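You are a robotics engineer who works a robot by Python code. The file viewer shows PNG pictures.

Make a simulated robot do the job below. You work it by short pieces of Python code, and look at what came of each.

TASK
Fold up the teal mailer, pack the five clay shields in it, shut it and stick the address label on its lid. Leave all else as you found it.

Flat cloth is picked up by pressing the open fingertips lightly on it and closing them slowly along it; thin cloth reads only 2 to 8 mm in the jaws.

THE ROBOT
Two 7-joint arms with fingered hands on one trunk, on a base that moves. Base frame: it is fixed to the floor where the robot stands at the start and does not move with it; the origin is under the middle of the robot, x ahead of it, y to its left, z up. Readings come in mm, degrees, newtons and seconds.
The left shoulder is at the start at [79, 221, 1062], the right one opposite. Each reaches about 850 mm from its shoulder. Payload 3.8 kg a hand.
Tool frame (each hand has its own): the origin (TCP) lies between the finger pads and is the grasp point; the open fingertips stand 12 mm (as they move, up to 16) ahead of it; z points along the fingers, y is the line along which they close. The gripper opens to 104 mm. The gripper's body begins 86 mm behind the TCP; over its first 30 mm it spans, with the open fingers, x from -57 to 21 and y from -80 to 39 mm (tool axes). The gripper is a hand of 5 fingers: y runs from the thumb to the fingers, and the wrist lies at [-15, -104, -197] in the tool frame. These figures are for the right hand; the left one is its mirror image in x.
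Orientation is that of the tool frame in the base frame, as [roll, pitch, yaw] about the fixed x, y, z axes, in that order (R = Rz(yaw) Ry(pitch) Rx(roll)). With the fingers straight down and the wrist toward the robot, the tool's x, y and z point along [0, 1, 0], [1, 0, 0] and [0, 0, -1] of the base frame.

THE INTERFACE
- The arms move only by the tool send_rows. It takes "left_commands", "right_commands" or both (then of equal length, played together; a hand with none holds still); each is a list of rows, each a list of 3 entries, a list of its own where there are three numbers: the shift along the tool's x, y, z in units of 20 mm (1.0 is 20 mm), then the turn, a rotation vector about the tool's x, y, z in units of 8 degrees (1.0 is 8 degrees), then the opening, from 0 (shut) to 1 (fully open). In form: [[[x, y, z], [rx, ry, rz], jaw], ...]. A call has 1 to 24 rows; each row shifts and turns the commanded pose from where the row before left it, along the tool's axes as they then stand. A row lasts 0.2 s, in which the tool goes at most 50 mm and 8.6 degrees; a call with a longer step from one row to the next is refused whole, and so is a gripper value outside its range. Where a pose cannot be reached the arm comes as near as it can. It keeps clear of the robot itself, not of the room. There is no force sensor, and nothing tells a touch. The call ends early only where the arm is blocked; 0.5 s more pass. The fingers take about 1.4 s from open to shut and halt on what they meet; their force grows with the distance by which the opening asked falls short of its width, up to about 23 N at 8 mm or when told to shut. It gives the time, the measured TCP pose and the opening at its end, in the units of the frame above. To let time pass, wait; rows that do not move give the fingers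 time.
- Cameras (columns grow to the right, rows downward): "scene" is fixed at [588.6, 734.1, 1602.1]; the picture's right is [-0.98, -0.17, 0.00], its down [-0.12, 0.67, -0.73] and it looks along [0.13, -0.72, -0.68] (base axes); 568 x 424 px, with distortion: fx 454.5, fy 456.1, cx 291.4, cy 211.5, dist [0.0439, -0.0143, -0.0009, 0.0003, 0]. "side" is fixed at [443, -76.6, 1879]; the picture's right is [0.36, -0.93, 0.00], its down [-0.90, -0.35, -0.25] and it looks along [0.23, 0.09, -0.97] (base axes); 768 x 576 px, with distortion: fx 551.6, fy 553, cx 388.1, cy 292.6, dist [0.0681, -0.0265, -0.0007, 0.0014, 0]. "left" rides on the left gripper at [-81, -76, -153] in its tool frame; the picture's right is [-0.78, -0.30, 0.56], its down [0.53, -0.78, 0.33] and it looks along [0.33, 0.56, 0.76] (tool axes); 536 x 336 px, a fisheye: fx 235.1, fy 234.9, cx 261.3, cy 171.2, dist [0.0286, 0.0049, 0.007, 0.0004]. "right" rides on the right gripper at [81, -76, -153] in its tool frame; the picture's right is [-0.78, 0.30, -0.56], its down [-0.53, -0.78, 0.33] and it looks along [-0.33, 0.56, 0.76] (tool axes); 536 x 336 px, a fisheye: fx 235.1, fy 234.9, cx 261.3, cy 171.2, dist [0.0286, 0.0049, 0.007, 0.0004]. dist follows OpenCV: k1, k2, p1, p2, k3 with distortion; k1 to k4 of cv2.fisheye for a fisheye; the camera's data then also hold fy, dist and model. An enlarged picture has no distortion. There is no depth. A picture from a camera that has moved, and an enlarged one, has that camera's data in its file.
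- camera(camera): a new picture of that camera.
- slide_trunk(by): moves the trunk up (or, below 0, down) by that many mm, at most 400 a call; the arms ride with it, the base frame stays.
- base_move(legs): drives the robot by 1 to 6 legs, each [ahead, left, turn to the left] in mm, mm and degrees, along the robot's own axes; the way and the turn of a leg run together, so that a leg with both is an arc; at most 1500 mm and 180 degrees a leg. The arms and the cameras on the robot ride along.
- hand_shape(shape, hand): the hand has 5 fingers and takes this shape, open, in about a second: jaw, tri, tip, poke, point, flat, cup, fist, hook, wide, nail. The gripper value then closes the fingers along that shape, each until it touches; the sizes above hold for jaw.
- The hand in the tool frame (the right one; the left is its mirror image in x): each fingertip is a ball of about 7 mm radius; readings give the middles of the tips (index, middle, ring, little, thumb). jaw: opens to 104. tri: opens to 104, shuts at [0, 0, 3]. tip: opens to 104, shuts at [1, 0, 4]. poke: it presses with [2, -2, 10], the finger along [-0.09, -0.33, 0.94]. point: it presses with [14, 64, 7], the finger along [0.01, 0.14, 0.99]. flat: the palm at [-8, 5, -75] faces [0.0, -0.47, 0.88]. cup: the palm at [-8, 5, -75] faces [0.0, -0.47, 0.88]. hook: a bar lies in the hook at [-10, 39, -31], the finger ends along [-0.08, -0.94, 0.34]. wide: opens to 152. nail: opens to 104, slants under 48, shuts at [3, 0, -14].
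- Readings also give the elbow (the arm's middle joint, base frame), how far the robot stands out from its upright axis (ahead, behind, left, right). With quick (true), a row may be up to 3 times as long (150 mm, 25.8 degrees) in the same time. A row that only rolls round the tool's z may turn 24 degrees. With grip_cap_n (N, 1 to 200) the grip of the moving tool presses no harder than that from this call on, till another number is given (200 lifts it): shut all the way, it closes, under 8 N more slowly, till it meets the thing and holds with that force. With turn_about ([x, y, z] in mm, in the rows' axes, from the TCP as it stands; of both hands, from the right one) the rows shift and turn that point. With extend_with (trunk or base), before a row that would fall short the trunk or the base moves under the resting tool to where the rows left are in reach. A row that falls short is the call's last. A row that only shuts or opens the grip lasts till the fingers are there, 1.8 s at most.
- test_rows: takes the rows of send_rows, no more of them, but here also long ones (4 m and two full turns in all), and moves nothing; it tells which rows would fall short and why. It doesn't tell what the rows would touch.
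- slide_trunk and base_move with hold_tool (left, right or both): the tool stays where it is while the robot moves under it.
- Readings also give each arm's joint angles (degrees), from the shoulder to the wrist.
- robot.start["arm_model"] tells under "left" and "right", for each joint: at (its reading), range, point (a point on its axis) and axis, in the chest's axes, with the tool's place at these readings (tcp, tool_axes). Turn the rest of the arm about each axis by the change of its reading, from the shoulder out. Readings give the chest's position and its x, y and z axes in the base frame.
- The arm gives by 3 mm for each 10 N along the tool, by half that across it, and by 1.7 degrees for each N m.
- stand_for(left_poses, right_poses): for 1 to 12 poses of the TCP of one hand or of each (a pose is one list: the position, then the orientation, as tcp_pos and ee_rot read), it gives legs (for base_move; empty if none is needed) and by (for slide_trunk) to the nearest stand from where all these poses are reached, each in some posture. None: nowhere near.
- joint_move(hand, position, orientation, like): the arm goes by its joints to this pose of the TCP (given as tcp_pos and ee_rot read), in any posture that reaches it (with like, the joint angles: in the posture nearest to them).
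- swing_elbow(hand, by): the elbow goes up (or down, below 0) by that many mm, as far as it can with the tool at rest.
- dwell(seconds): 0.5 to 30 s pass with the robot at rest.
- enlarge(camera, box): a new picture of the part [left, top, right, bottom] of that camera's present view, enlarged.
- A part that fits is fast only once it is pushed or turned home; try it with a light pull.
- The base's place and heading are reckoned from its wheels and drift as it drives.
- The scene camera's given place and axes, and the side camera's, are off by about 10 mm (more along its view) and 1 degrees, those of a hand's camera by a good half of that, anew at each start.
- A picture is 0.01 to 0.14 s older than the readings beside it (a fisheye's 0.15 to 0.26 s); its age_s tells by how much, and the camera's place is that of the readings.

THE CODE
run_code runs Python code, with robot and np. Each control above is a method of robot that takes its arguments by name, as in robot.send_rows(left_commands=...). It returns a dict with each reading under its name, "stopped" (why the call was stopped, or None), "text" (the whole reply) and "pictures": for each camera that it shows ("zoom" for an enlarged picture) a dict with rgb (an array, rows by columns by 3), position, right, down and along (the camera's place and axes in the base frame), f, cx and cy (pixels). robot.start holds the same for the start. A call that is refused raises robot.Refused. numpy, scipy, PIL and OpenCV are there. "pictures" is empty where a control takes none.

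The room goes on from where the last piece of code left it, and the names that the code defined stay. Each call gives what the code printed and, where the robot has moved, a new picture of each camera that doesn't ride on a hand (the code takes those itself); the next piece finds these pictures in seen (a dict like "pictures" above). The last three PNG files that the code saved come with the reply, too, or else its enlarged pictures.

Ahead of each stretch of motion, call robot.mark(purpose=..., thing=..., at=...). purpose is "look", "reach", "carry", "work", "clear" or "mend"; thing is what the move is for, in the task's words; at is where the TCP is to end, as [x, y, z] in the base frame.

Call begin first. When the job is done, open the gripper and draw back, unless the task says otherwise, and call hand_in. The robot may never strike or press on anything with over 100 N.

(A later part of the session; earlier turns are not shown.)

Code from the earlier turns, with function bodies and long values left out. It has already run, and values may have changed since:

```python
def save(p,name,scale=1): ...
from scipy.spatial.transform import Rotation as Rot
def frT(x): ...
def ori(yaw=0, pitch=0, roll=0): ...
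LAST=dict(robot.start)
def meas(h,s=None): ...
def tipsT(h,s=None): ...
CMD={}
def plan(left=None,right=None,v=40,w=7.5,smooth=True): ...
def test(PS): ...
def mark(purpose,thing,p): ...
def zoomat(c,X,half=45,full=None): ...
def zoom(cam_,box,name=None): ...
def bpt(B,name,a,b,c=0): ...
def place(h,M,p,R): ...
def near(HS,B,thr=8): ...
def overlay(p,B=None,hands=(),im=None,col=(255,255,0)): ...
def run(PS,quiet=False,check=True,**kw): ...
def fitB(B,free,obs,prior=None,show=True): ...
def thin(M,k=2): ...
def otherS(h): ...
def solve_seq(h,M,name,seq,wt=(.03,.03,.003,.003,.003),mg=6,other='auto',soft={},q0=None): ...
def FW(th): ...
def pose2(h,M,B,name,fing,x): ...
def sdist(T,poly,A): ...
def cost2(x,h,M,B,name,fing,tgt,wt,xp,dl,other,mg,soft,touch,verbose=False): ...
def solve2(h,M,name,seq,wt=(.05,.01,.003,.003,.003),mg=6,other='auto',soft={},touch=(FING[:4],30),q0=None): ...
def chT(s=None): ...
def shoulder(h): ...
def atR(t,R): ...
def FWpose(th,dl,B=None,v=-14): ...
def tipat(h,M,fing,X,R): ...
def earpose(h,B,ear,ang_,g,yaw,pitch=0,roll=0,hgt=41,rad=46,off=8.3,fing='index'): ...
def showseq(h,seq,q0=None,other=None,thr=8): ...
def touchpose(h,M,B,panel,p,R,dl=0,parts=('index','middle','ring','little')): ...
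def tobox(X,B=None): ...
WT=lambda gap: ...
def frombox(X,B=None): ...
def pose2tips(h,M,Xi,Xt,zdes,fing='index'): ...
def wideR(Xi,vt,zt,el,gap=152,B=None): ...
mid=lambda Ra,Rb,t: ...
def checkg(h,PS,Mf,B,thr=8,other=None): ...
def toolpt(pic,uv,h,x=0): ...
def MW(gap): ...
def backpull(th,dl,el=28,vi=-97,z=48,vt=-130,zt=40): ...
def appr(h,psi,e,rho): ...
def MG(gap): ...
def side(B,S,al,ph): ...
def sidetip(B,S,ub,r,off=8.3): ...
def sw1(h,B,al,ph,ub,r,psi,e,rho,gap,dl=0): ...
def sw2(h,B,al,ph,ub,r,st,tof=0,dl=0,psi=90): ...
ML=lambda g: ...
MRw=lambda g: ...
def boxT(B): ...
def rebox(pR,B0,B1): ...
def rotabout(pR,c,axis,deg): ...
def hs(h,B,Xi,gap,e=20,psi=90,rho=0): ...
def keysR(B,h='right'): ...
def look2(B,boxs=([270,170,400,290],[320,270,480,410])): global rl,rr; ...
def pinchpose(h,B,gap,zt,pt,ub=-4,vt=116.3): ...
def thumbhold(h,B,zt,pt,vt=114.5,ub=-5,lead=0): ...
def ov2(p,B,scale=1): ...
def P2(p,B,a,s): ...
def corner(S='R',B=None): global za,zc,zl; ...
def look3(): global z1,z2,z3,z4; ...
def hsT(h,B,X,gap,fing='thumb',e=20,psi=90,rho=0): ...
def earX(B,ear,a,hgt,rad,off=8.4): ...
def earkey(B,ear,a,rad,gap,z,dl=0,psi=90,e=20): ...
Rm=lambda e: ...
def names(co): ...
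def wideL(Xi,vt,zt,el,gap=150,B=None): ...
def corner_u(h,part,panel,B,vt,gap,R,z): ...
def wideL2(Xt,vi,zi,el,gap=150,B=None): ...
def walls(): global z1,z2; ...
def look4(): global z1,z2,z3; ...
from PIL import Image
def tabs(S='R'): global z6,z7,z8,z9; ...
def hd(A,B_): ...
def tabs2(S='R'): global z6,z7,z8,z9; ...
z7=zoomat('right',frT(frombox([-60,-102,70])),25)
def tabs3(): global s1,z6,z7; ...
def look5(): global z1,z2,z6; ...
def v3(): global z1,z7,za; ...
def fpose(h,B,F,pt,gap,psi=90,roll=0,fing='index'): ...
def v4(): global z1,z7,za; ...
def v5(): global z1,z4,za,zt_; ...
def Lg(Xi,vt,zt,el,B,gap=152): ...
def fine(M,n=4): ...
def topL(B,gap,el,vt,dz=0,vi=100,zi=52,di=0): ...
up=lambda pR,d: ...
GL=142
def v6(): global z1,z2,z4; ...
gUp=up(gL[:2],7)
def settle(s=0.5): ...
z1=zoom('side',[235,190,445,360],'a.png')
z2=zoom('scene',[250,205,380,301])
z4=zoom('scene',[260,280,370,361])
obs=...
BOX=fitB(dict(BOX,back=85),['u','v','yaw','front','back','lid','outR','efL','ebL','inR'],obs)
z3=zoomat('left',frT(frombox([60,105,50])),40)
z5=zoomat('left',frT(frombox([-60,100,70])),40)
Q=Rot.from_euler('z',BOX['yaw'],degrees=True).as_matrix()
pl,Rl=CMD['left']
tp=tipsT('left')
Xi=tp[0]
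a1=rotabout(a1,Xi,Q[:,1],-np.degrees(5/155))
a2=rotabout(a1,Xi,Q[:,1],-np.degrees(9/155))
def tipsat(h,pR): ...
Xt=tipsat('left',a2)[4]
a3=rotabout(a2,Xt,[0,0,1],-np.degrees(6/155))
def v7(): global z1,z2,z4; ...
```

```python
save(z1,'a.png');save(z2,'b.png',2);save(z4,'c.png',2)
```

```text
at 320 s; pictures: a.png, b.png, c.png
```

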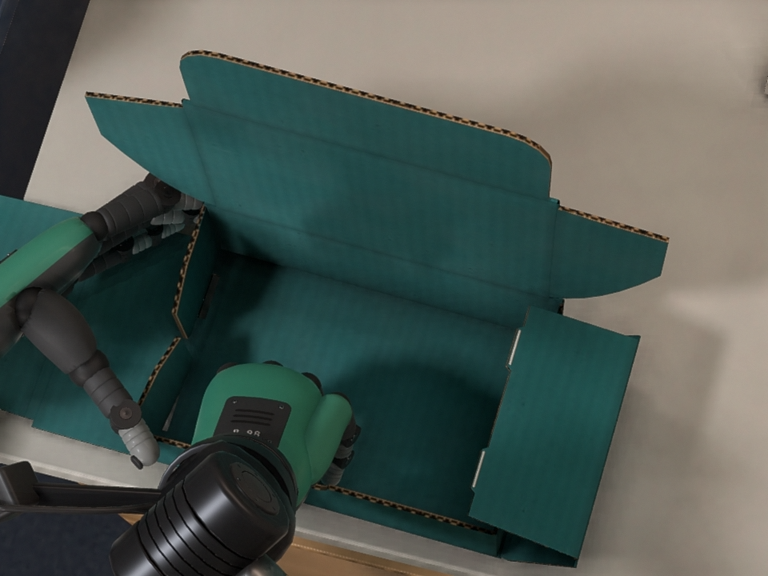

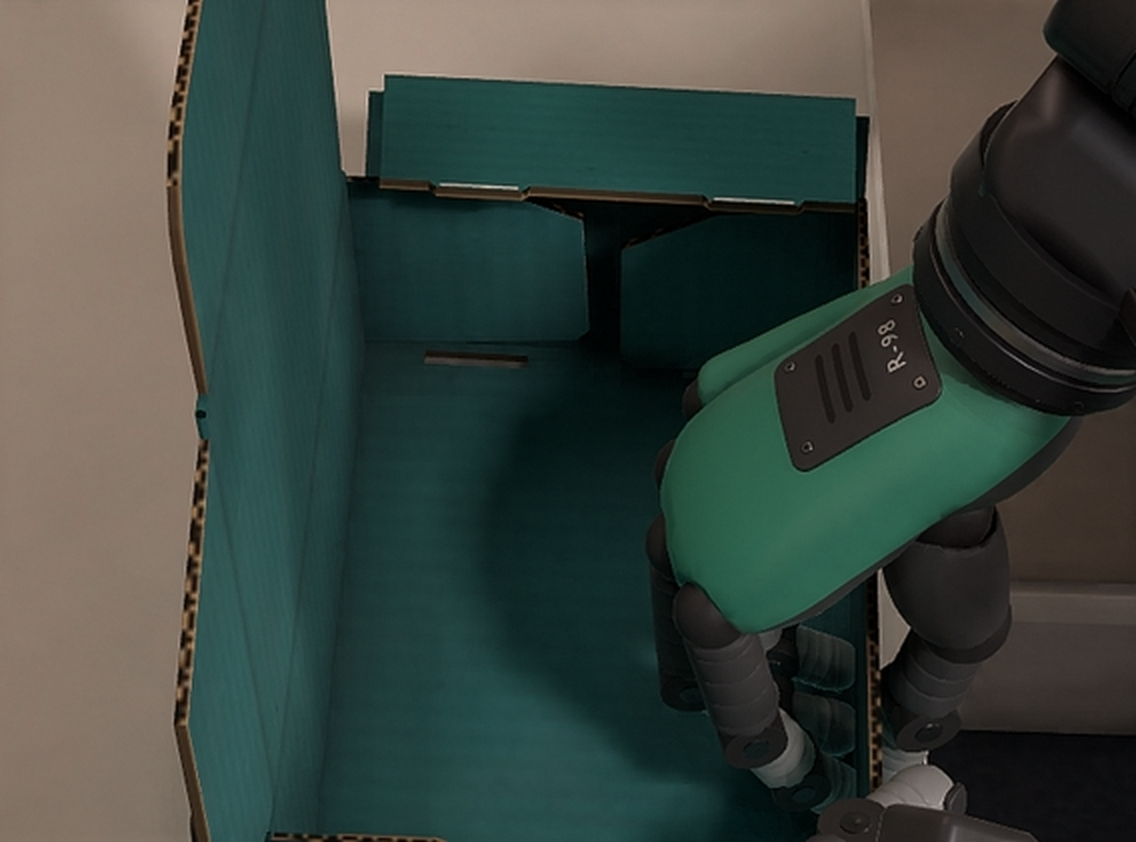

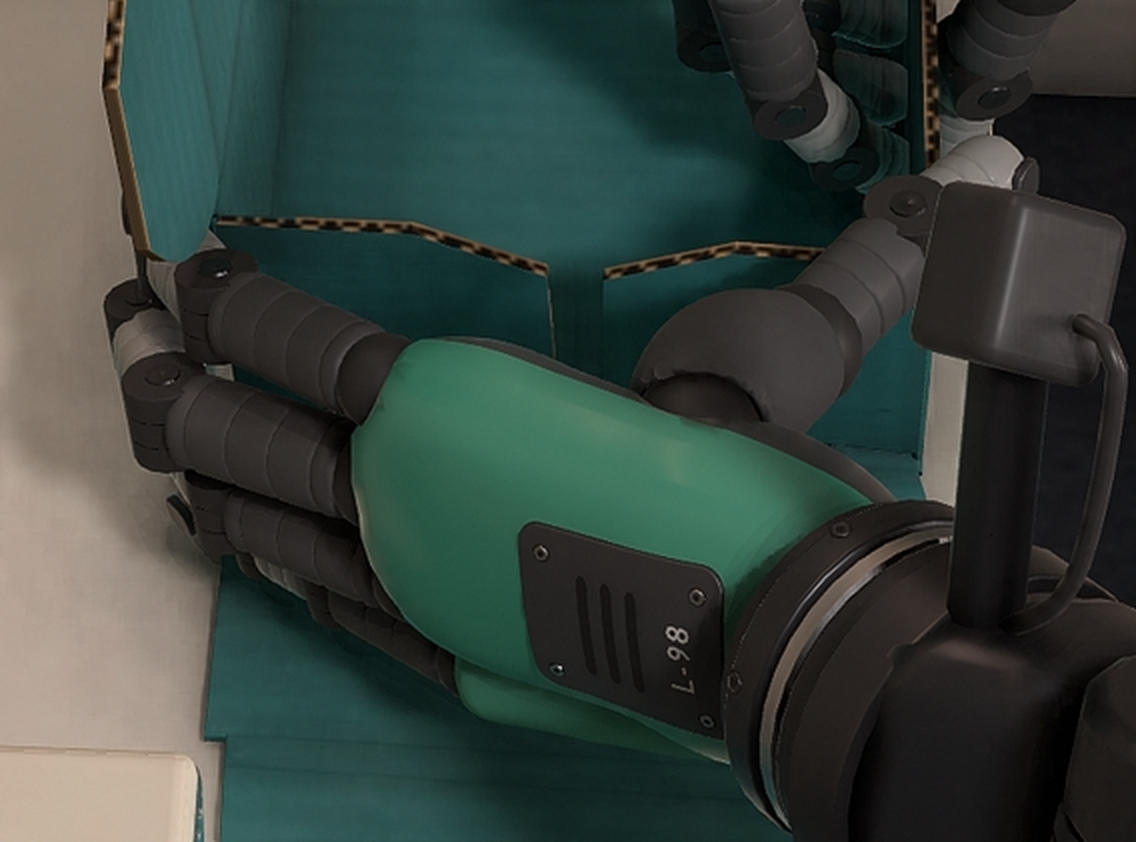

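```python
obs=[(z1,'lid',263.5,97.5,183,103),(z1,'lid',263.5,-97.5,559,203),(z1,'back',133.5,-106,563,299),(z1,'back',133.5,106,205,206),(z1,'outR',68,-176.5,640,337),(z1,'outR',-68,-176.5,576,566),(z1,'outL',-68,176.5,33,425),(z1,'base',-66.7,-108,500,557),
(z2,'back',133.5,106,270/2,836/2),(z2,'back',133.5,-106,345/2,176/2),(z2,'base',21,-104.5,528/2,355/2,1.2),(z2,'base',49,-104.5,425/2,351/2,1.2),(z2,'outR',68,-176.5,370/2,93/2),(z2,'outR',-68,-176.5,868/2,118/2),(z2,'front',-133.2,-106,863/2,200/2),
(z4,'back',133.5,106,214/2,220/2),(z4,'outL',68,176.5,204/2,740/2),(z4,'base',-66.7,108,917/2,458/2),(z4,'efL',-129.5,142,736/2,247/2),(z4,'efL',-115.5,168,605/2,274/2),(z4,'ebL',129.5,142,412/2,228/2),(z4,'ebL',115.5,168,545/2,270/2),(z2,'inR',61,-247.5,380/2,185/2)]
BOX=fitB(dict(BOX,back=86),['u','v','yaw','front','back','lid','outR','efL','ebL','inR'],obs)
print(tobox(tipsT('right')).round(1),tobox(tipsT('left')).round(1))
print(near(place('left',fine(MG(142)),*meas('left')),BOX))
```

```text
{'u': -57.7, 'v': 21.0, 'yaw': -1.9, 'front': 92.0, 'back': 86.1, 'lid': -1.4, 'outR': 50.5, 'efL': 96.3, 'ebL': 92.1, 'inR': 69.1} res [ 0.7 -0.1  0.5  0.6  0.9  2.  -0.9 -1.2  0.2 -0.7  0.1  0.6 -0.4  1.3  0.7 -0.1 -0.1 -0.1 -0.2 -0.6 -0.   0.8  0.2  0.4 -0.3  0.2  0.   0.4 -0.4  0.3  0.2 -0.2 -0.1  0.  -0.1  3.   0.7  0.2 -0.3
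 -0.1 -0.6 -0.1  0.7  0.  -0.4 -0. ]
[[-59.8  44.9  14. ]
 [-58.7  25.7  15.1]
 [-59.   10.2  20.2]
 [-52.6  -3.4  30.5]
 [-72.7  37.1  18.4]] [[ 82.9  91.4  52.6]
 [ 79.   96.4  35.8]
 [ 78.1 105.8  21.9]
 [ 70.2 132.2  14.3]
 [-73.5  88.6  74.3]]
{'thumb/front': -3.9, 'index/back': -3.3, 'index/ebL': -2.6, 'index/wingL': -1.5, 'thumb/efL': -0.4, 'ring/back': -0.1, 'ring/ebL': 0.6, 'middle/back': 1.1, 'middle/ebL': 1.6, 'index/lid': 3.6, 'little/outL': 4.7, 'little/table': 6.7}
at 320 s; pictures: none, as the robot has not moved
```

```python
Q=Rot.from_euler('z',BOX['yaw'],degrees=True).as_matrix()
Bs=dict(BOX,front=89,back=89)
HL=place('left',MG(142),*meas('left'))
K=[sw2('right',Bs,50.5,111,-4,40,40,4,-5,84),sw2('right',Bs,70,111,-4,40,44,0,-1,85),sw2('right',Bs,88,112,-4,40,48,0,0,86),sw2('right',Bs,89,130,-4,40,44,psi=88),sw2('right',Bs,89,150,-4,40,36,psi=90),sw2('right',Bs,89,165,-4,40,30,psi=90),sw2('right',Bs,90,176,-4,40,26,psi=90)]
for k in K:
    R=k[1];print('gap',round(k[4],1),'pitch',round(np.degrees(np.arcsin(R[2,1])),1),'tcp',tobox(k[0]).round(1)[0],end=' ')
    showseq('right',[k],q0=[40,22,-14,65,96,-85,-83],other=HL,thr=4)
```

```text
gap 51.7 pitch 66.2 tcp [  -4.3 -132.6   55.7] [ -66. -111.   56.] [  39.   13.    2.   38.  112.  -98. -106.] e 0 d 605 oth 203 {'wrist/table': -12.0, 'wrist/shields': -7.8}
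gap 43.5 pitch 42.3 tcp [  -4.2 -111.6   61.5] [-65. -90.  62.] [ 34.  22. -13.  66. 105. -81. -87.] e 0 d 553 oth 174 {'middle/inR': 0.1, 'index/inR': 0.2, 'thumb/outR': 0.6, 'ring/inR': 3.6}
gap 41.2 pitch 19.2 tcp [ -4.1 -92.7  60.9] [-65. -72.  61.] [ 44.  31. -34.  77.  94. -72. -69.] e 0 d 523 oth 147 {'middle/inR': -1.2, 'index/inR': -0.7, 'thumb/outR': 0.6, 'ring/inR': 2.1}
gap 35.5 pitch 9.7 tcp [ -4.  -92.9  52.3] [-65. -72.  52.] [ 50.  32. -44.  76.  91. -72. -64.] e 0 d 524 oth 141 {'middle/inR': -1.2, 'index/inR': -0.7, 'thumb/outR': 0.6, 'ring/inR': 1.9}
gap 26.6 pitch 5.9 tcp [ -4.  -96.7  42.2] [-65. -76.  42.] [ 53.  32. -48.  75.  90. -73. -65.] e 0 d 529 oth 143 {'middle/inR': -0.8, 'index/inR': -0.7, 'thumb/outR': 0.5, 'ring/inR': 1.8}
gap 17.9 pitch 5.9 tcp [  -4.  -101.    35.7] [-65. -80.  36.] [ 53.  32. -48.  74.  90. -73. -66.] e 0 d 531 oth 149 {'middle/inR': -0.6, 'index/inR': -0.6, 'thumb/outR': 0.5, 'ring/inR': 1.1}
gap 10.8 pitch 7.5 tcp [  -4.  -104.1   31.9] [-65. -83.  32.] [ 51.  32. -46.  73.  91. -73. -68.] e 0 d 533 oth 154 {'index/inR': -0.5, 'middle/inR': -0.4, 'ring/inR': 0.3, 'thumb/outR': 0.5, 'little/inR': 1.3, 'index/efR': 2.9}
at 320 s; pictures: none, as the robot has not moved
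```

```python
def tpose(h,B,al,ph,ub,st,pt,gap,tof=0,psi=90):
    S=h[0].upper();s=1 if h=='right' else -1;Bx=dict(B,**{'out'+S:al,'sp'+S:ph*.38,'in'+S:ph*.62});M=fine(MG(gap));R=ori(B['yaw']+s*psi,pt)
    p,R=tipat(h,M,'thumb',bpt(Bx,'out'+S,ub,-s*(108+st),-9),R)
    p,R=touchpose(h,M,Bx,'out'+S,p,R,-tof,('thumb',))
    return p,R,M,Bx,gap
K=[tpose('right',Bs,50.5,111,-6,56,40,58,5,86),tpose('right',Bs,62,111,-6,54,36,56,0,87),tpose('right',Bs,76,111,-6,51,28,50,0,88),tpose('right',Bs,88,112,-6,48,20,43,0,89)]
for k in K:
    print('tcp',tobox(k[0]).round(1)[0],end=' ')
    showseq('right',[k],q0=[40,22,-14,65,96,-85,-83],other=HL,thr=9)
pr,Rr=CMD['right'];s0=K[0]
kr=[(pr+[0,0,3],Rr,20/152,20),(pr+[-1,0,45],ori(7,-9),26/152,25),(pr+[-2,-8,78],ori(12,-5),32/152),(frombox([-50,-70,128]),ori(48,14),46/152),(s0[0]-s0[1][:,2]*48+[0,0,8],mid(ori(48,14),s0[1],.85),58/152),(s0[0],s0[1],58/152,20)]
PS=plan(right=kr);checkg('right',PS,MRw,dict(BOX,back=89),other=HL);test(PS)
```

```text
tcp [  -4.1 -127.3   61.3] [ -66. -106.   61.] [ 36.  25. -15.  65. 105. -82. -87.] e 0 d 555 oth 183 {'index/inR': -4.9, 'middle/inR': -4.8, 'ring/inR': -0.4, 'thumb/outR': 5.0, 'thumb/spR': 6.0}
tcp [  -4.6 -113.2   67.8] [-66. -92.  68.] [ 37.  26. -19.  68. 104. -80. -83.] e 0 d 546 oth 169 {'thumb/outR': -0.0, 'middle/inR': 2.7, 'index/inR': 2.8, 'thumb/spR': 3.3, 'ring/inR': 6.8, 'thumb/inR': 8.3}
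tcp [  -5.  -100.6   66.1] [-66. -79.  66.] [ 40.  28. -27.  72. 100. -77. -78.] e 0 d 536 oth 156 {'thumb/outR': -0.0, 'middle/inR': 2.7, 'index/inR': 3.0, 'ring/inR': 6.5, 'thumb/spR': 6.7}
tcp [ -5.5 -91.3  61.2] [-66. -70.  61.] [ 45.  30. -35.  74.  97. -75. -72.] e 0 d 531 oth 144 {'thumb/outR': -0.0, 'middle/inR': 0.0, 'index/inR': 0.3, 'ring/inR': 3.6, 'thumb/efR': 7.4}
right 18 rows {'index/inR': (-4.9, 17), 'middle/inR': (-4.7, 17), 'ring/inR': (-0.3, 17), 'index/front': (3.4, 0), 'thumb/outR': (5.0, 17), 'thumb/front': (5.4, 0), 'middle/base': (5.9, 0), 'index/base': (5.9, 0), 'thumb/spR': (6.0, 16), 'middle/front': (6.1, 0), 'middle/table': (7.9, 0), 'index/table': (7.9, 0), 'other': (37.7, 2)}
right 18 rows: every row is in reach
right fingertips at the last pose, as now bent (base frame): [[640.0, -16.0, 863.0], [659.0, -18.0, 863.0], [675.0, -23.0, 864.0], [690.0, -28.0, 874.0], [647.0, -28.0, 856.0]]
at 320 s; pictures: scene, side
```

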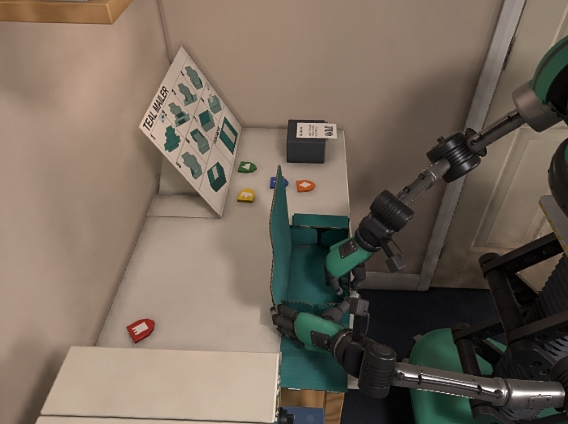

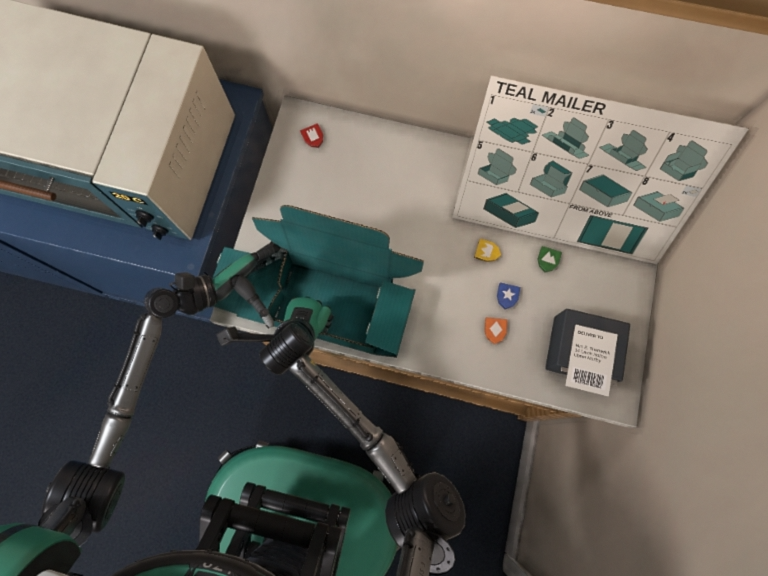

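```python
s0=tpose('right',Bs,50.5,111,-6,60,43,68,5,86);showseq('right',[s0],q0=[40,22,-14,65,96,-85,-83],other=HL,thr=9)
mark('reach','right side wall of the mailer',s0[0])
run({'right':[(pr,Rr,18/152)]},quiet=True)
kr=[(pr+[-1,0,45],ori(7,-9),26/152,22),(pr+[-2,-8,78],ori(12,-5),32/152),(frombox([-50,-70,128]),ori(48,14),50/152),(s0[0]-s0[1][:,2]*45+[0,0,8],mid(ori(48,14),s0[1],.85),68/152),(s0[0],s0[1],68/152,20)]
pl,Rl=CMD['left']
PS=plan(right=kr);n=len(PS['right'])
PS['left']=[(pl+Q@[-3,0,-0.7]*min(1,(i+1)/4),Rl,GL/152) for i in range(n)]
checkg('right',PS,MRw,dict(BOX,back=89),other=HL)
run(PS);print(tobox(tipsT('left')).round(1))
z1=zoom('side',[235,190,445,360],'a.png');z2=zoom('scene',[250,205,380,301]);save(z2,'b.png',2);z4=zoom('scene',[260,280,370,361]);save(z4,'c.png',2)
```

```text
[ -66. -106.   69.] [ 35.  24. -13.  64. 107. -84. -88.] e 0 d 557 oth 182 {'thumb/spR': 5.0, 'thumb/outR': 5.0, 'index/inR': 6.4, 'middle/inR': 6.5, 'thumb/inR': 9.0}
right 17 rows {'thumb/outR': (5.1, 16), 'thumb/spR': (5.3, 16), 'index/inR': (6.5, 16), 'middle/inR': (6.6, 16), 'index/front': (7.0, 0), 'other': (39.7, 2)}
right tcp [ -66.8 -109.2   69.3] err [-1.  -2.7  0.3] rot err [-0.1  0.1 -0.1] gap 67.2 q [ 38.  31. -25.  65. 118. -78. -90.] elbow [-401. -334.  179.]
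   tips [[-69.8, -76.4, 93.5], [-52.6, -77.5, 93.9], [-35.7, -81.8, 96.0], [-22.7, -90.2, 107.5], [-69.3, -137.2, 38.1]]
left tcp [-52.6 102.2  57.1] err [2.  1.7 5.8] rot err [0.1 0.7 0.1] gap 142.0 q [ 17.  12.  -4.  88.  70. -58.  21.] elbow [-477.  309.  110.]
   tips [[24.8, 110.8, 54.5], [22.4, 114.1, 37.4], [21.2, 124.4, 24.0], [14.8, 150.2, 16.0], [-129.9, 111.2, 73.9]]
[[ 79.6  92.4  54.5]
 [ 77.   95.7  37.4]
 [ 75.5 105.9  24. ]
 [ 68.2 131.5  16. ]
 [-75.1  87.9  73.9]]
at 326 s; pictures: scene, side, a.png, b.png, c.png
```

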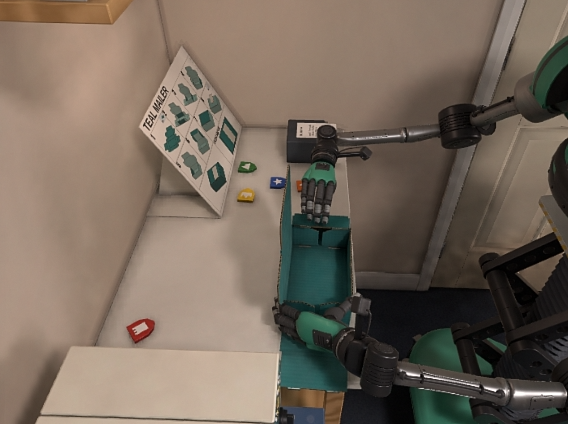

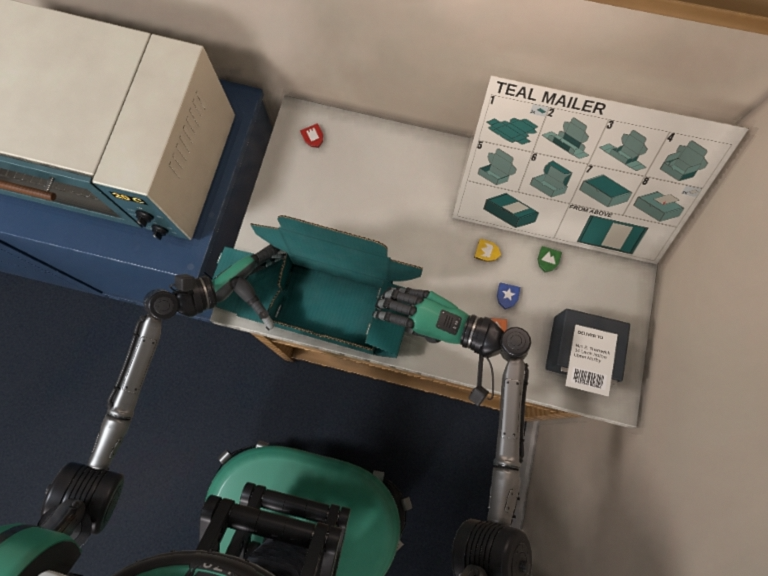

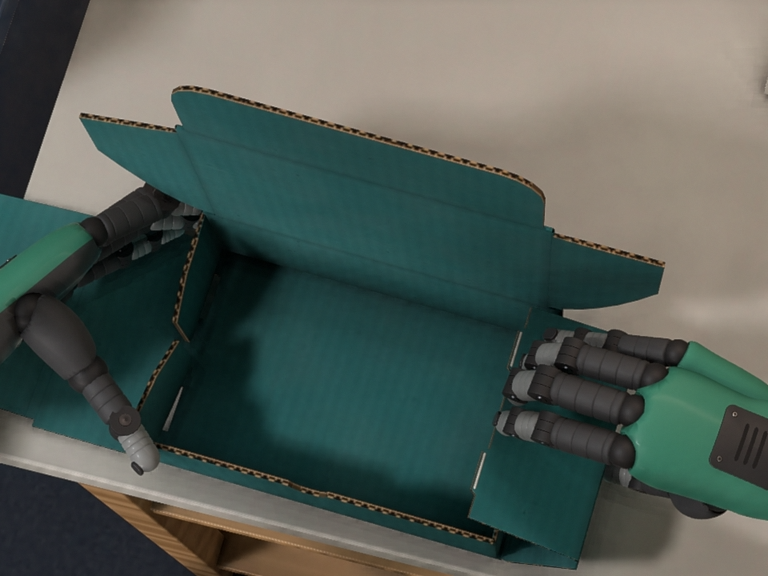

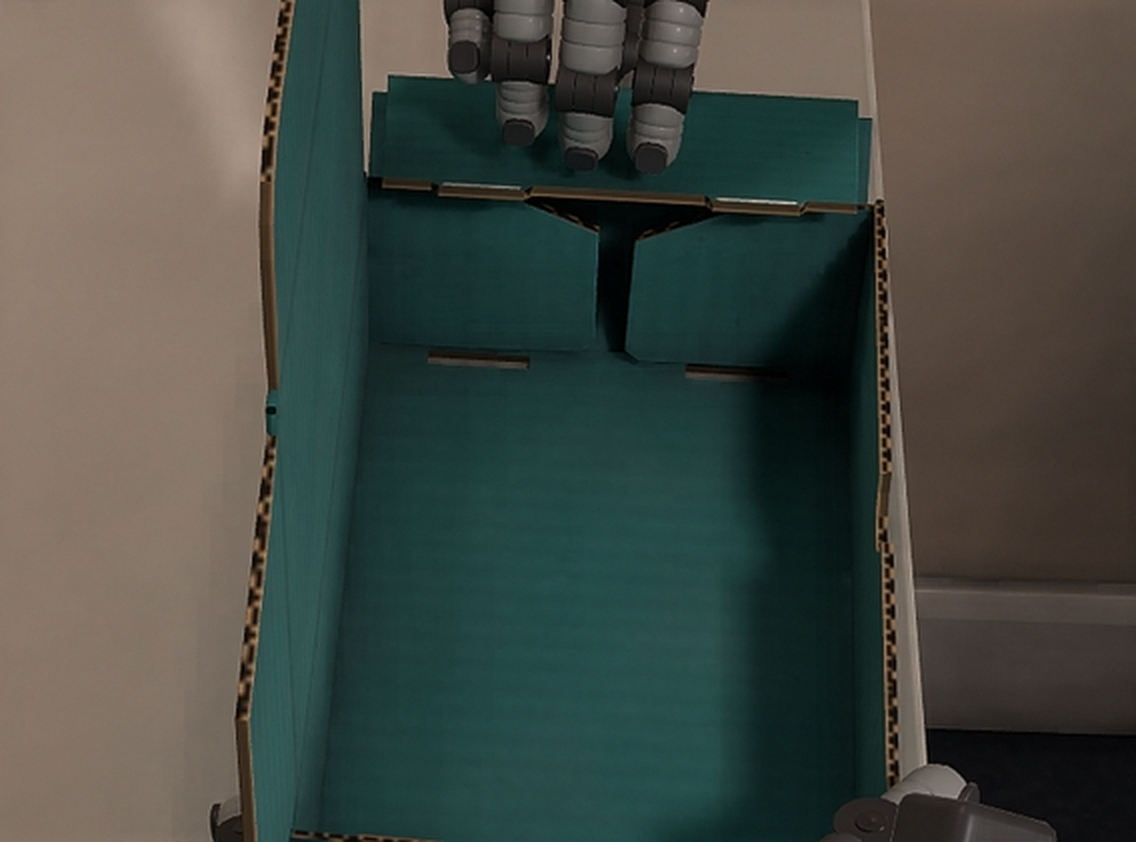

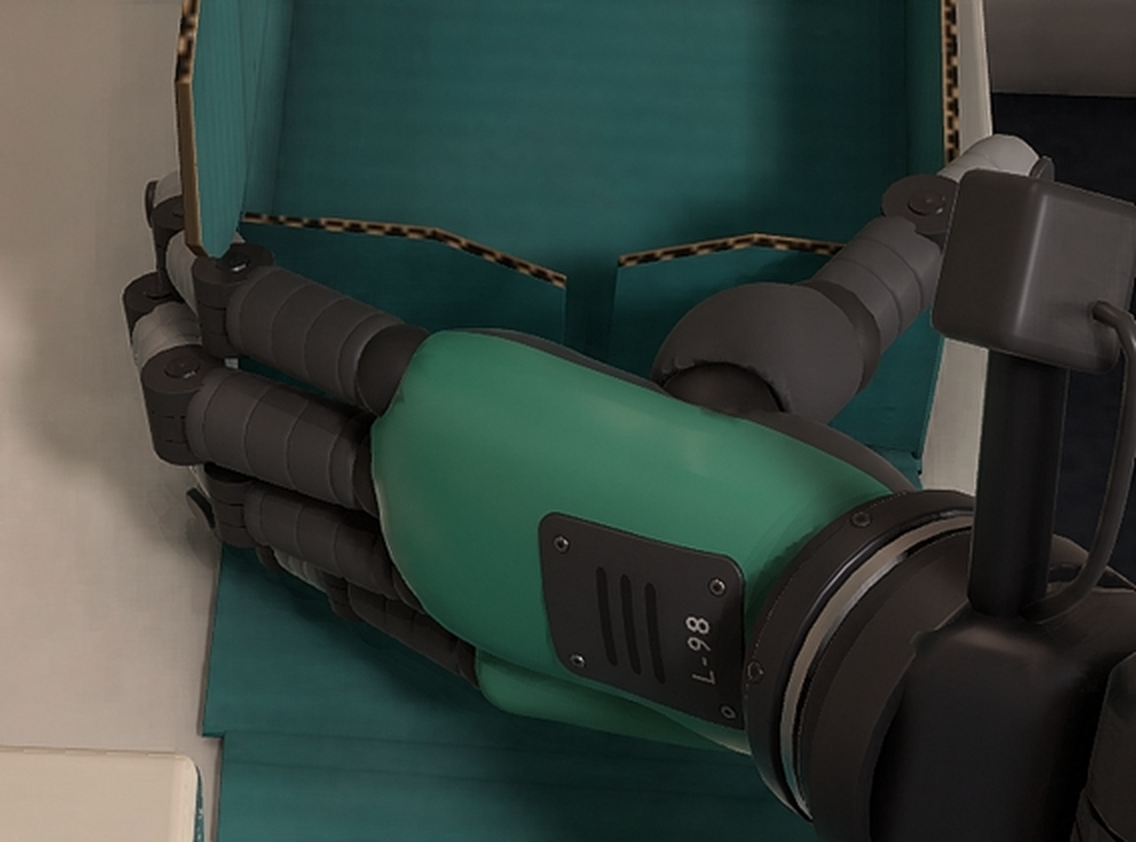

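```python
obs=[(z1,'lid',263.5,97.5,176,129),(z1,'lid',263.5,-97.5,552,231),(z1,'back',133.5,-106,562,311),(z1,'back',133.5,106,204,215),(z1,'outR',-68,-176.5,577,567),(z1,'outL',-68,176.5,33,425),(z1,'base',-66.7,-108,501,558),(z1,'front',-133.2,-106,494,542),
(z2,'back',133.5,106,293/2,834/2),(z2,'back',133.5,-106,366/2,180/2),(z2,'base',21,-104.5,530/2,357/2,1.2),(z2,'base',49,-104.5,428/2,352/2,1.2),(z2,'base',-21,-104.5,686/2,365/2,1.2),(z2,'outR',68,-176.5,373/2,93/2),(z2,'outR',-68,-176.5,871/2,119/2),(z2,'front',-133.2,-106,879/2,202/2),
(z4,'back',133.5,106,241/2,215/2),(z4,'outL',68,176.5,202/2,736/2),(z4,'efL',-129.5,142,755/2,239/2),(z4,'efL',-115.5,168,619/2,262/2),(z4,'ebL',129.5,142,435/2,234/2),(z4,'ebL',115.5,168,565/2,280/2),(z2,'inR',61,-247.5,382/2,185/2),(z2,'efR',-115.5,-168,637/2,235/2),(z2,'ebR',115.5,-168,598/2,229/2)]
BOX=fitB(dict(BOX,back=89,front=89),['u','v','yaw','front','back','lid','outR','efL','ebL','inR','efR','ebR'],obs)
print(tobox(tipsT('right')).round(1))
settle()
z6=zoomat('left',frT(frombox([0,-100,35])),48);Image.fromarray(overlay(z6,BOX)).resize((900,900),Image.LANCZOS).save('a.png')
```

```text
{'u': -57.8, 'v': 20.7, 'yaw': -2.1, 'front': 88.6, 'back': 90.6, 'lid': -1.7, 'outR': 50.0, 'efL': 96.5, 'ebL': 93.1, 'inR': 70.0, 'efR': 90.4, 'ebR': 87.1} res [ 0.  -0.3  0.4  0.5  0.4  0.7 -1.4 -1.7 -0.3  0.9 -0.3  0.7  0.  -0.1  0.7  0.2 -0.3  0.1  0.  -1.8 -0.   0.  -0.1 -0.2 -0.6  0.3 -0.2 -0.1 -0.1  0.1 -0.   0.   0.   0.5 -0.2  0.2  0.7  0.4 -0.2
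 -0.2 -0.3 -0.1  0.4  0.1 -0.4 -0.  -0.6 -0.   0.6 -0. ]
[[  -8.4  -97.5   93.5]
 [   8.8  -98.    93.9]
 [  25.9 -101.7   96. ]
 [  39.1 -109.6  107.5]
 [  -5.7 -158.3   38.1]]
at 327 s; pictures: scene, side, a.png
```

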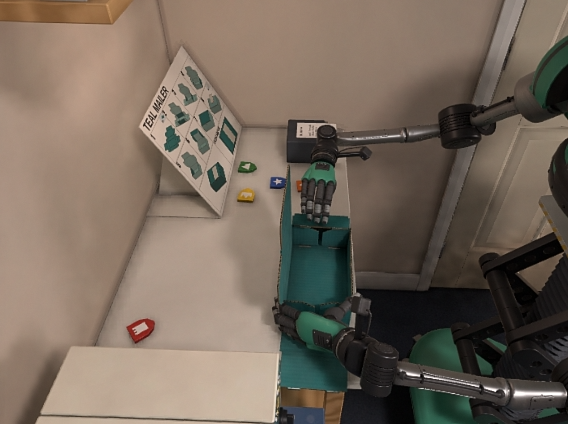

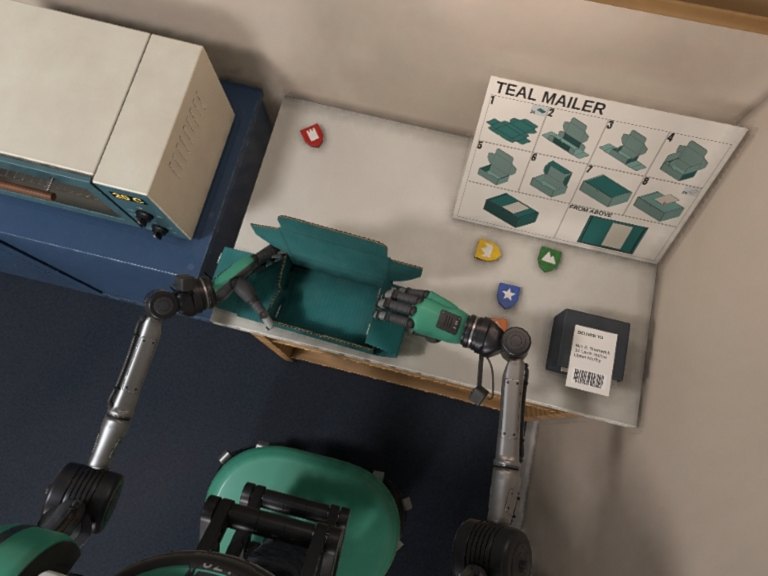

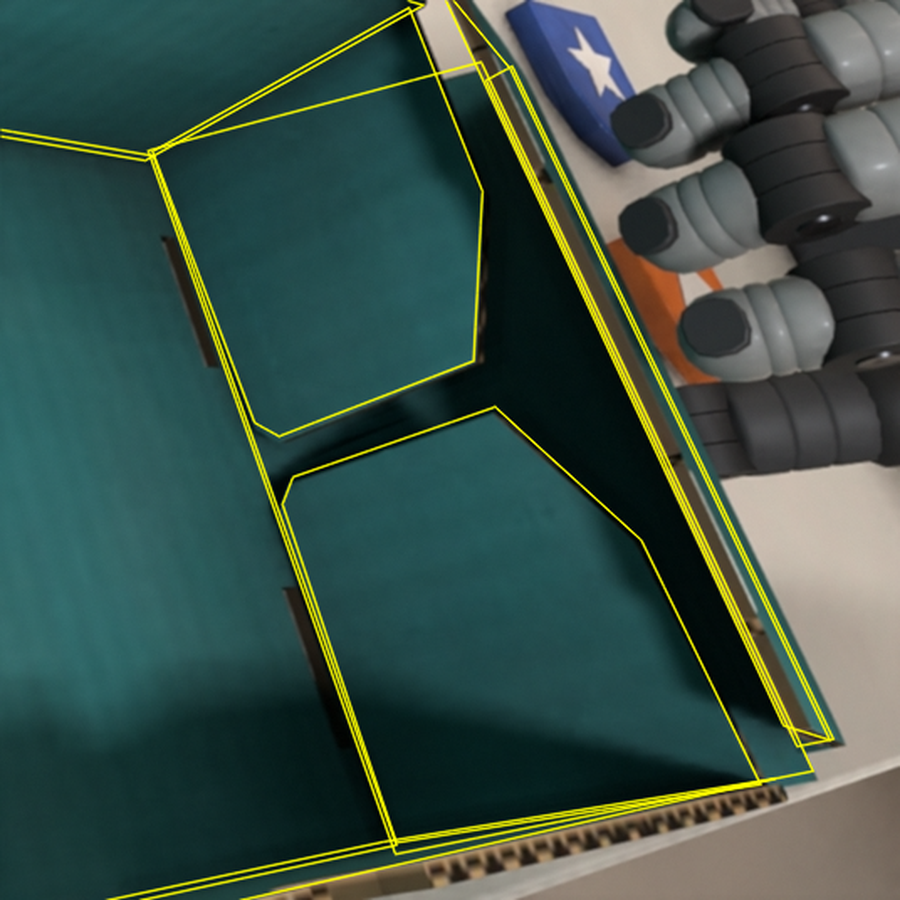

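```python
Bs=dict(BOX,front=89.3,back=89.7)
K=[tpose('right',Bs,62,111,-6,55,37,60,0,87),tpose('right',Bs,76,111,-6,51,29,52,0,88),tpose('right',Bs,88.5,114,-6,48,20,43,0,89)]
PS=plan(right=[(k[0],k[1],k[4]/152,9) for k in K],w=4.5);n=len(PS['right']);pl,Rl=CMD['left']
PS['left']=[(pl+Q@[1.0,0,0]*min(1,(i+1)/2),Rl,GL/152) for i in range(n)];print(n)
mark('work','right side wall of the mailer',K[-1][0])
run(PS);settle();print(tobox(tipsT('right')).round(1))
def v8(B=None):
    global z1,z2,z6,z7
    B=B or BOX
    z6=zoomat('left',frT(frombox([0,-100,35])),48);Image.fromarray(overlay(z6,B)).resize((900,900),Image.LANCZOS).save('a.png')
    z2=zoom('scene',[280,205,365,268]);Image.fromarray(overlay(z2,B)).resize((1136,842),Image.LANCZOS).save('b.png')
    z7=zoomat('right',frT(frombox([-55,-104,45])),55);Image.fromarray(overlay(z7,B)).resize((800,800),Image.LANCZOS).save('c.png')
v8(K[-1][3])
```

```text
7
right tcp [-66.  -71.8  61.1] err [ 0.6 -1.8 -0.2] rot err [-0.  -0.3 -0.2] gap 39.3 q [ 46.  33. -39.  75. 100. -72. -72.] elbow [-375. -339.  206.]
   tips [[-70.5, -48.1, 66.6], [-53.2, -46.7, 66.9], [-36.5, -51.8, 69.2], [-22.7, -54.9, 81.3], [-66.9, -95.6, 50.2]]
left tcp [-53.4 103.4  56.8] err [0.3 3.  5.5] rot err [0.1 0.8 0. ] gap 142.3 q [ 17.  12.  -4.  88.  70. -58.  21.] elbow [-474.  309.  110.]
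   tips [[25.4, 110.6, 52.7], [21.6, 115.2, 36.9], [20.4, 125.5, 23.5], [14.0, 151.3, 15.4], [-129.8, 113.8, 73.1]]
[[ -10.9  -71.1   65.1]
 [   6.4  -70.1   66.8]
 [  23.5  -75.5   68.2]
 [  36.9  -78.1   79.6]
 [  -5.6 -117.    49.9]]
at 330 s; pictures: scene, side, a.png, b.png, c.png
```

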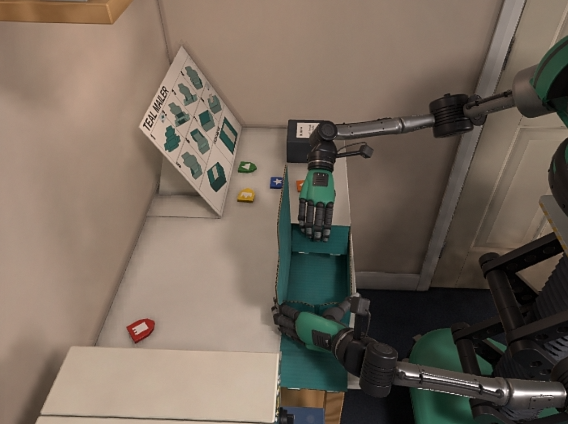

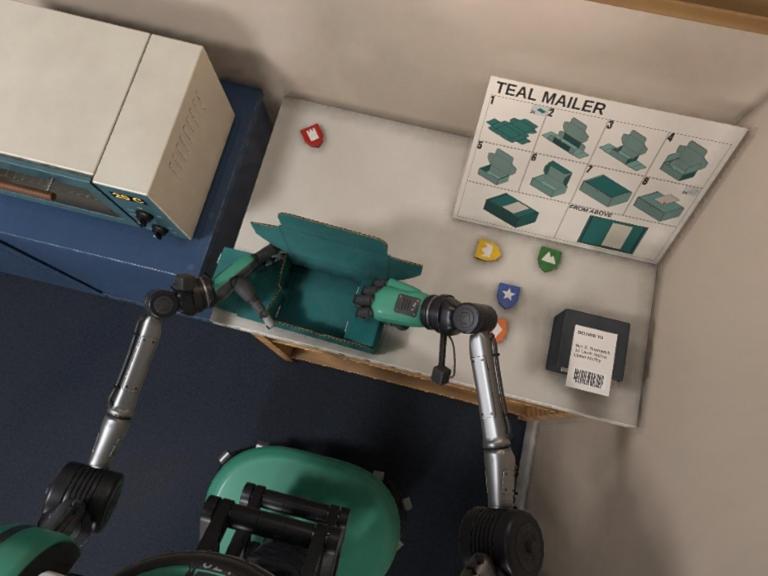

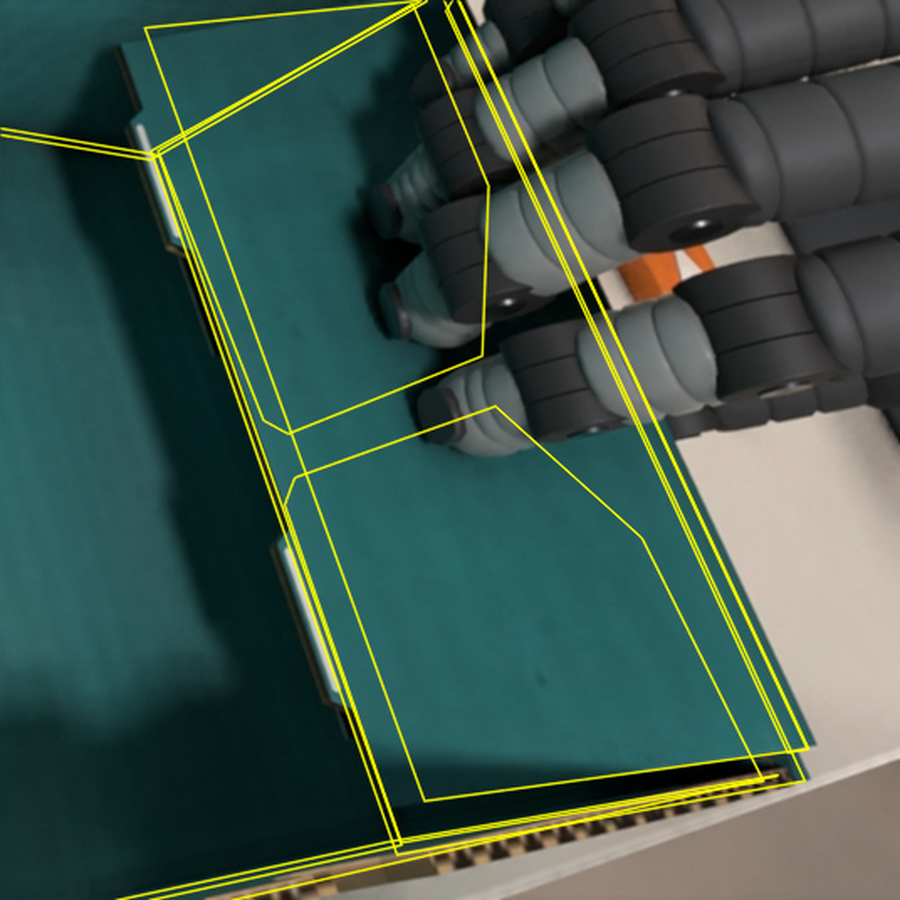

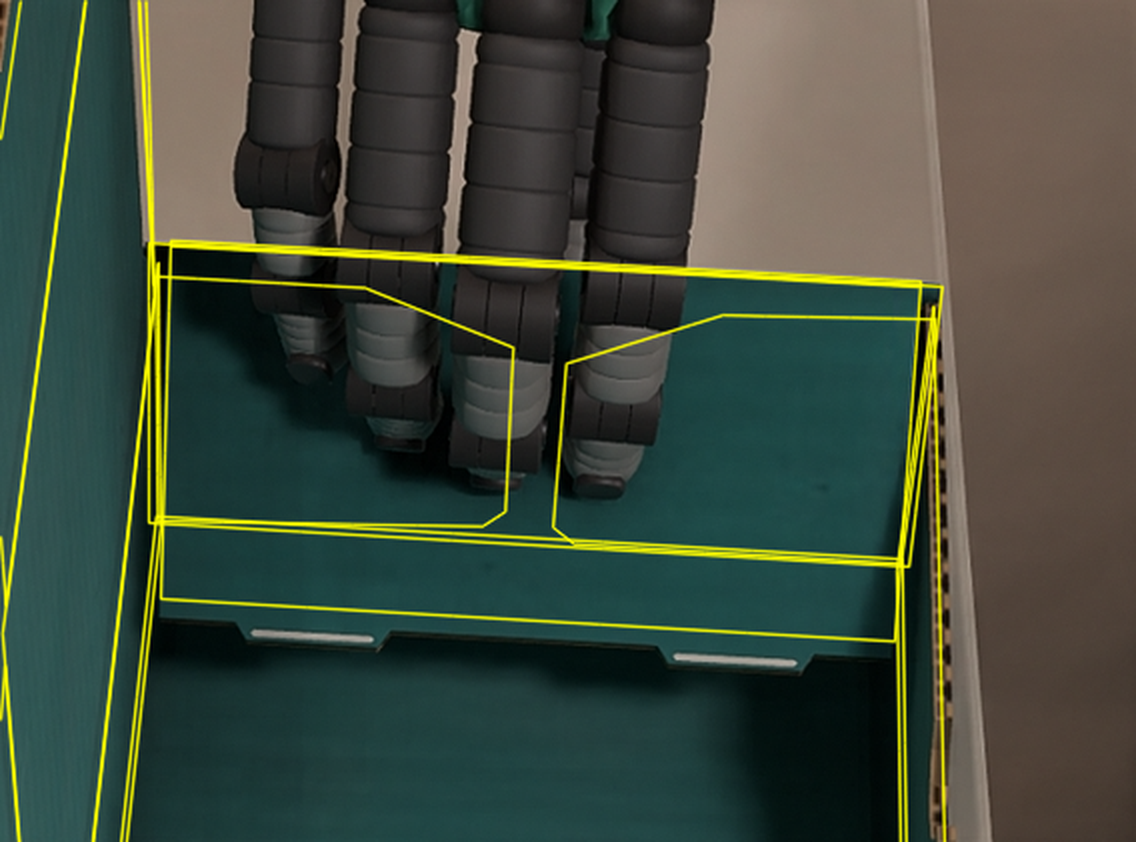

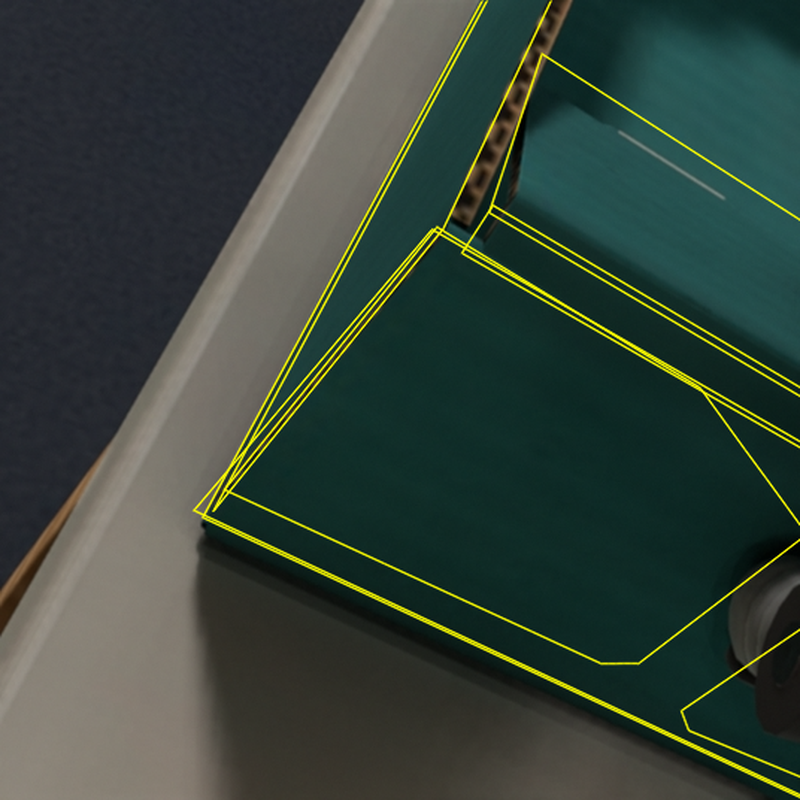

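```python
K=[sw2('right',Bs,89,135,-4,40,42,psi=89),sw2('right',Bs,89,152,-4,40,34,psi=90),sw2('right',Bs,89.5,166,-4,40,27,psi=90),sw2('right',Bs,90,176,-4,39,25,psi=90)]
for k in K: print(round(k[4],1),round(np.degrees(np.arcsin(k[1][2,1])),1),tobox(k[0]).round(1))
dv=Q@[0,1.0,0]
PS=plan(right=[(k[0]+dv,k[1],k[4]/152,7) for k in K],w=4.5);print(len(PS['right']))
mark('work','right inner wall of the mailer',K[-1][0])
run(PS);settle();print(tobox(tipsT('right')).round(1))
Bd=dict(Bs,outR=90,spR=60,inR=119)
v8(Bd)
```

```text
33.6 8.5 [[ -4.  -93.7  49.6]]
25.7 7.4 [[ -4.  -97.3  40.6]]
17.6 10.1 [[  -4.  -101.2   33.9]]
11.1 11.9 [[  -4.  -104.4   31.8]]
7
right tcp [-63.8 -85.   37.3] err [ 1.8 -2.5  5.5] rot err [-0.1 -0.5 -0.2] gap 19.4 q [ 49.  32. -43.  73.  94. -73. -71.] elbow [-366. -339.  214.]
   tips [[-69.0, -71.9, 37.9], [-52.2, -70.9, 38.3], [-35.0, -71.0, 39.7], [-21.2, -72.1, 52.8], [-64.3, -90.5, 36.8]]
[[  -7.5  -92.1   38.1]
 [   8.6  -91.1   38.1]
 [  23.9  -91.9   40.2]
 [  40.7  -91.5   52.8]
 [  -2.7 -111.1   36.7]]
at 332 s; pictures: scene, side, a.png, b.png, c.png
```

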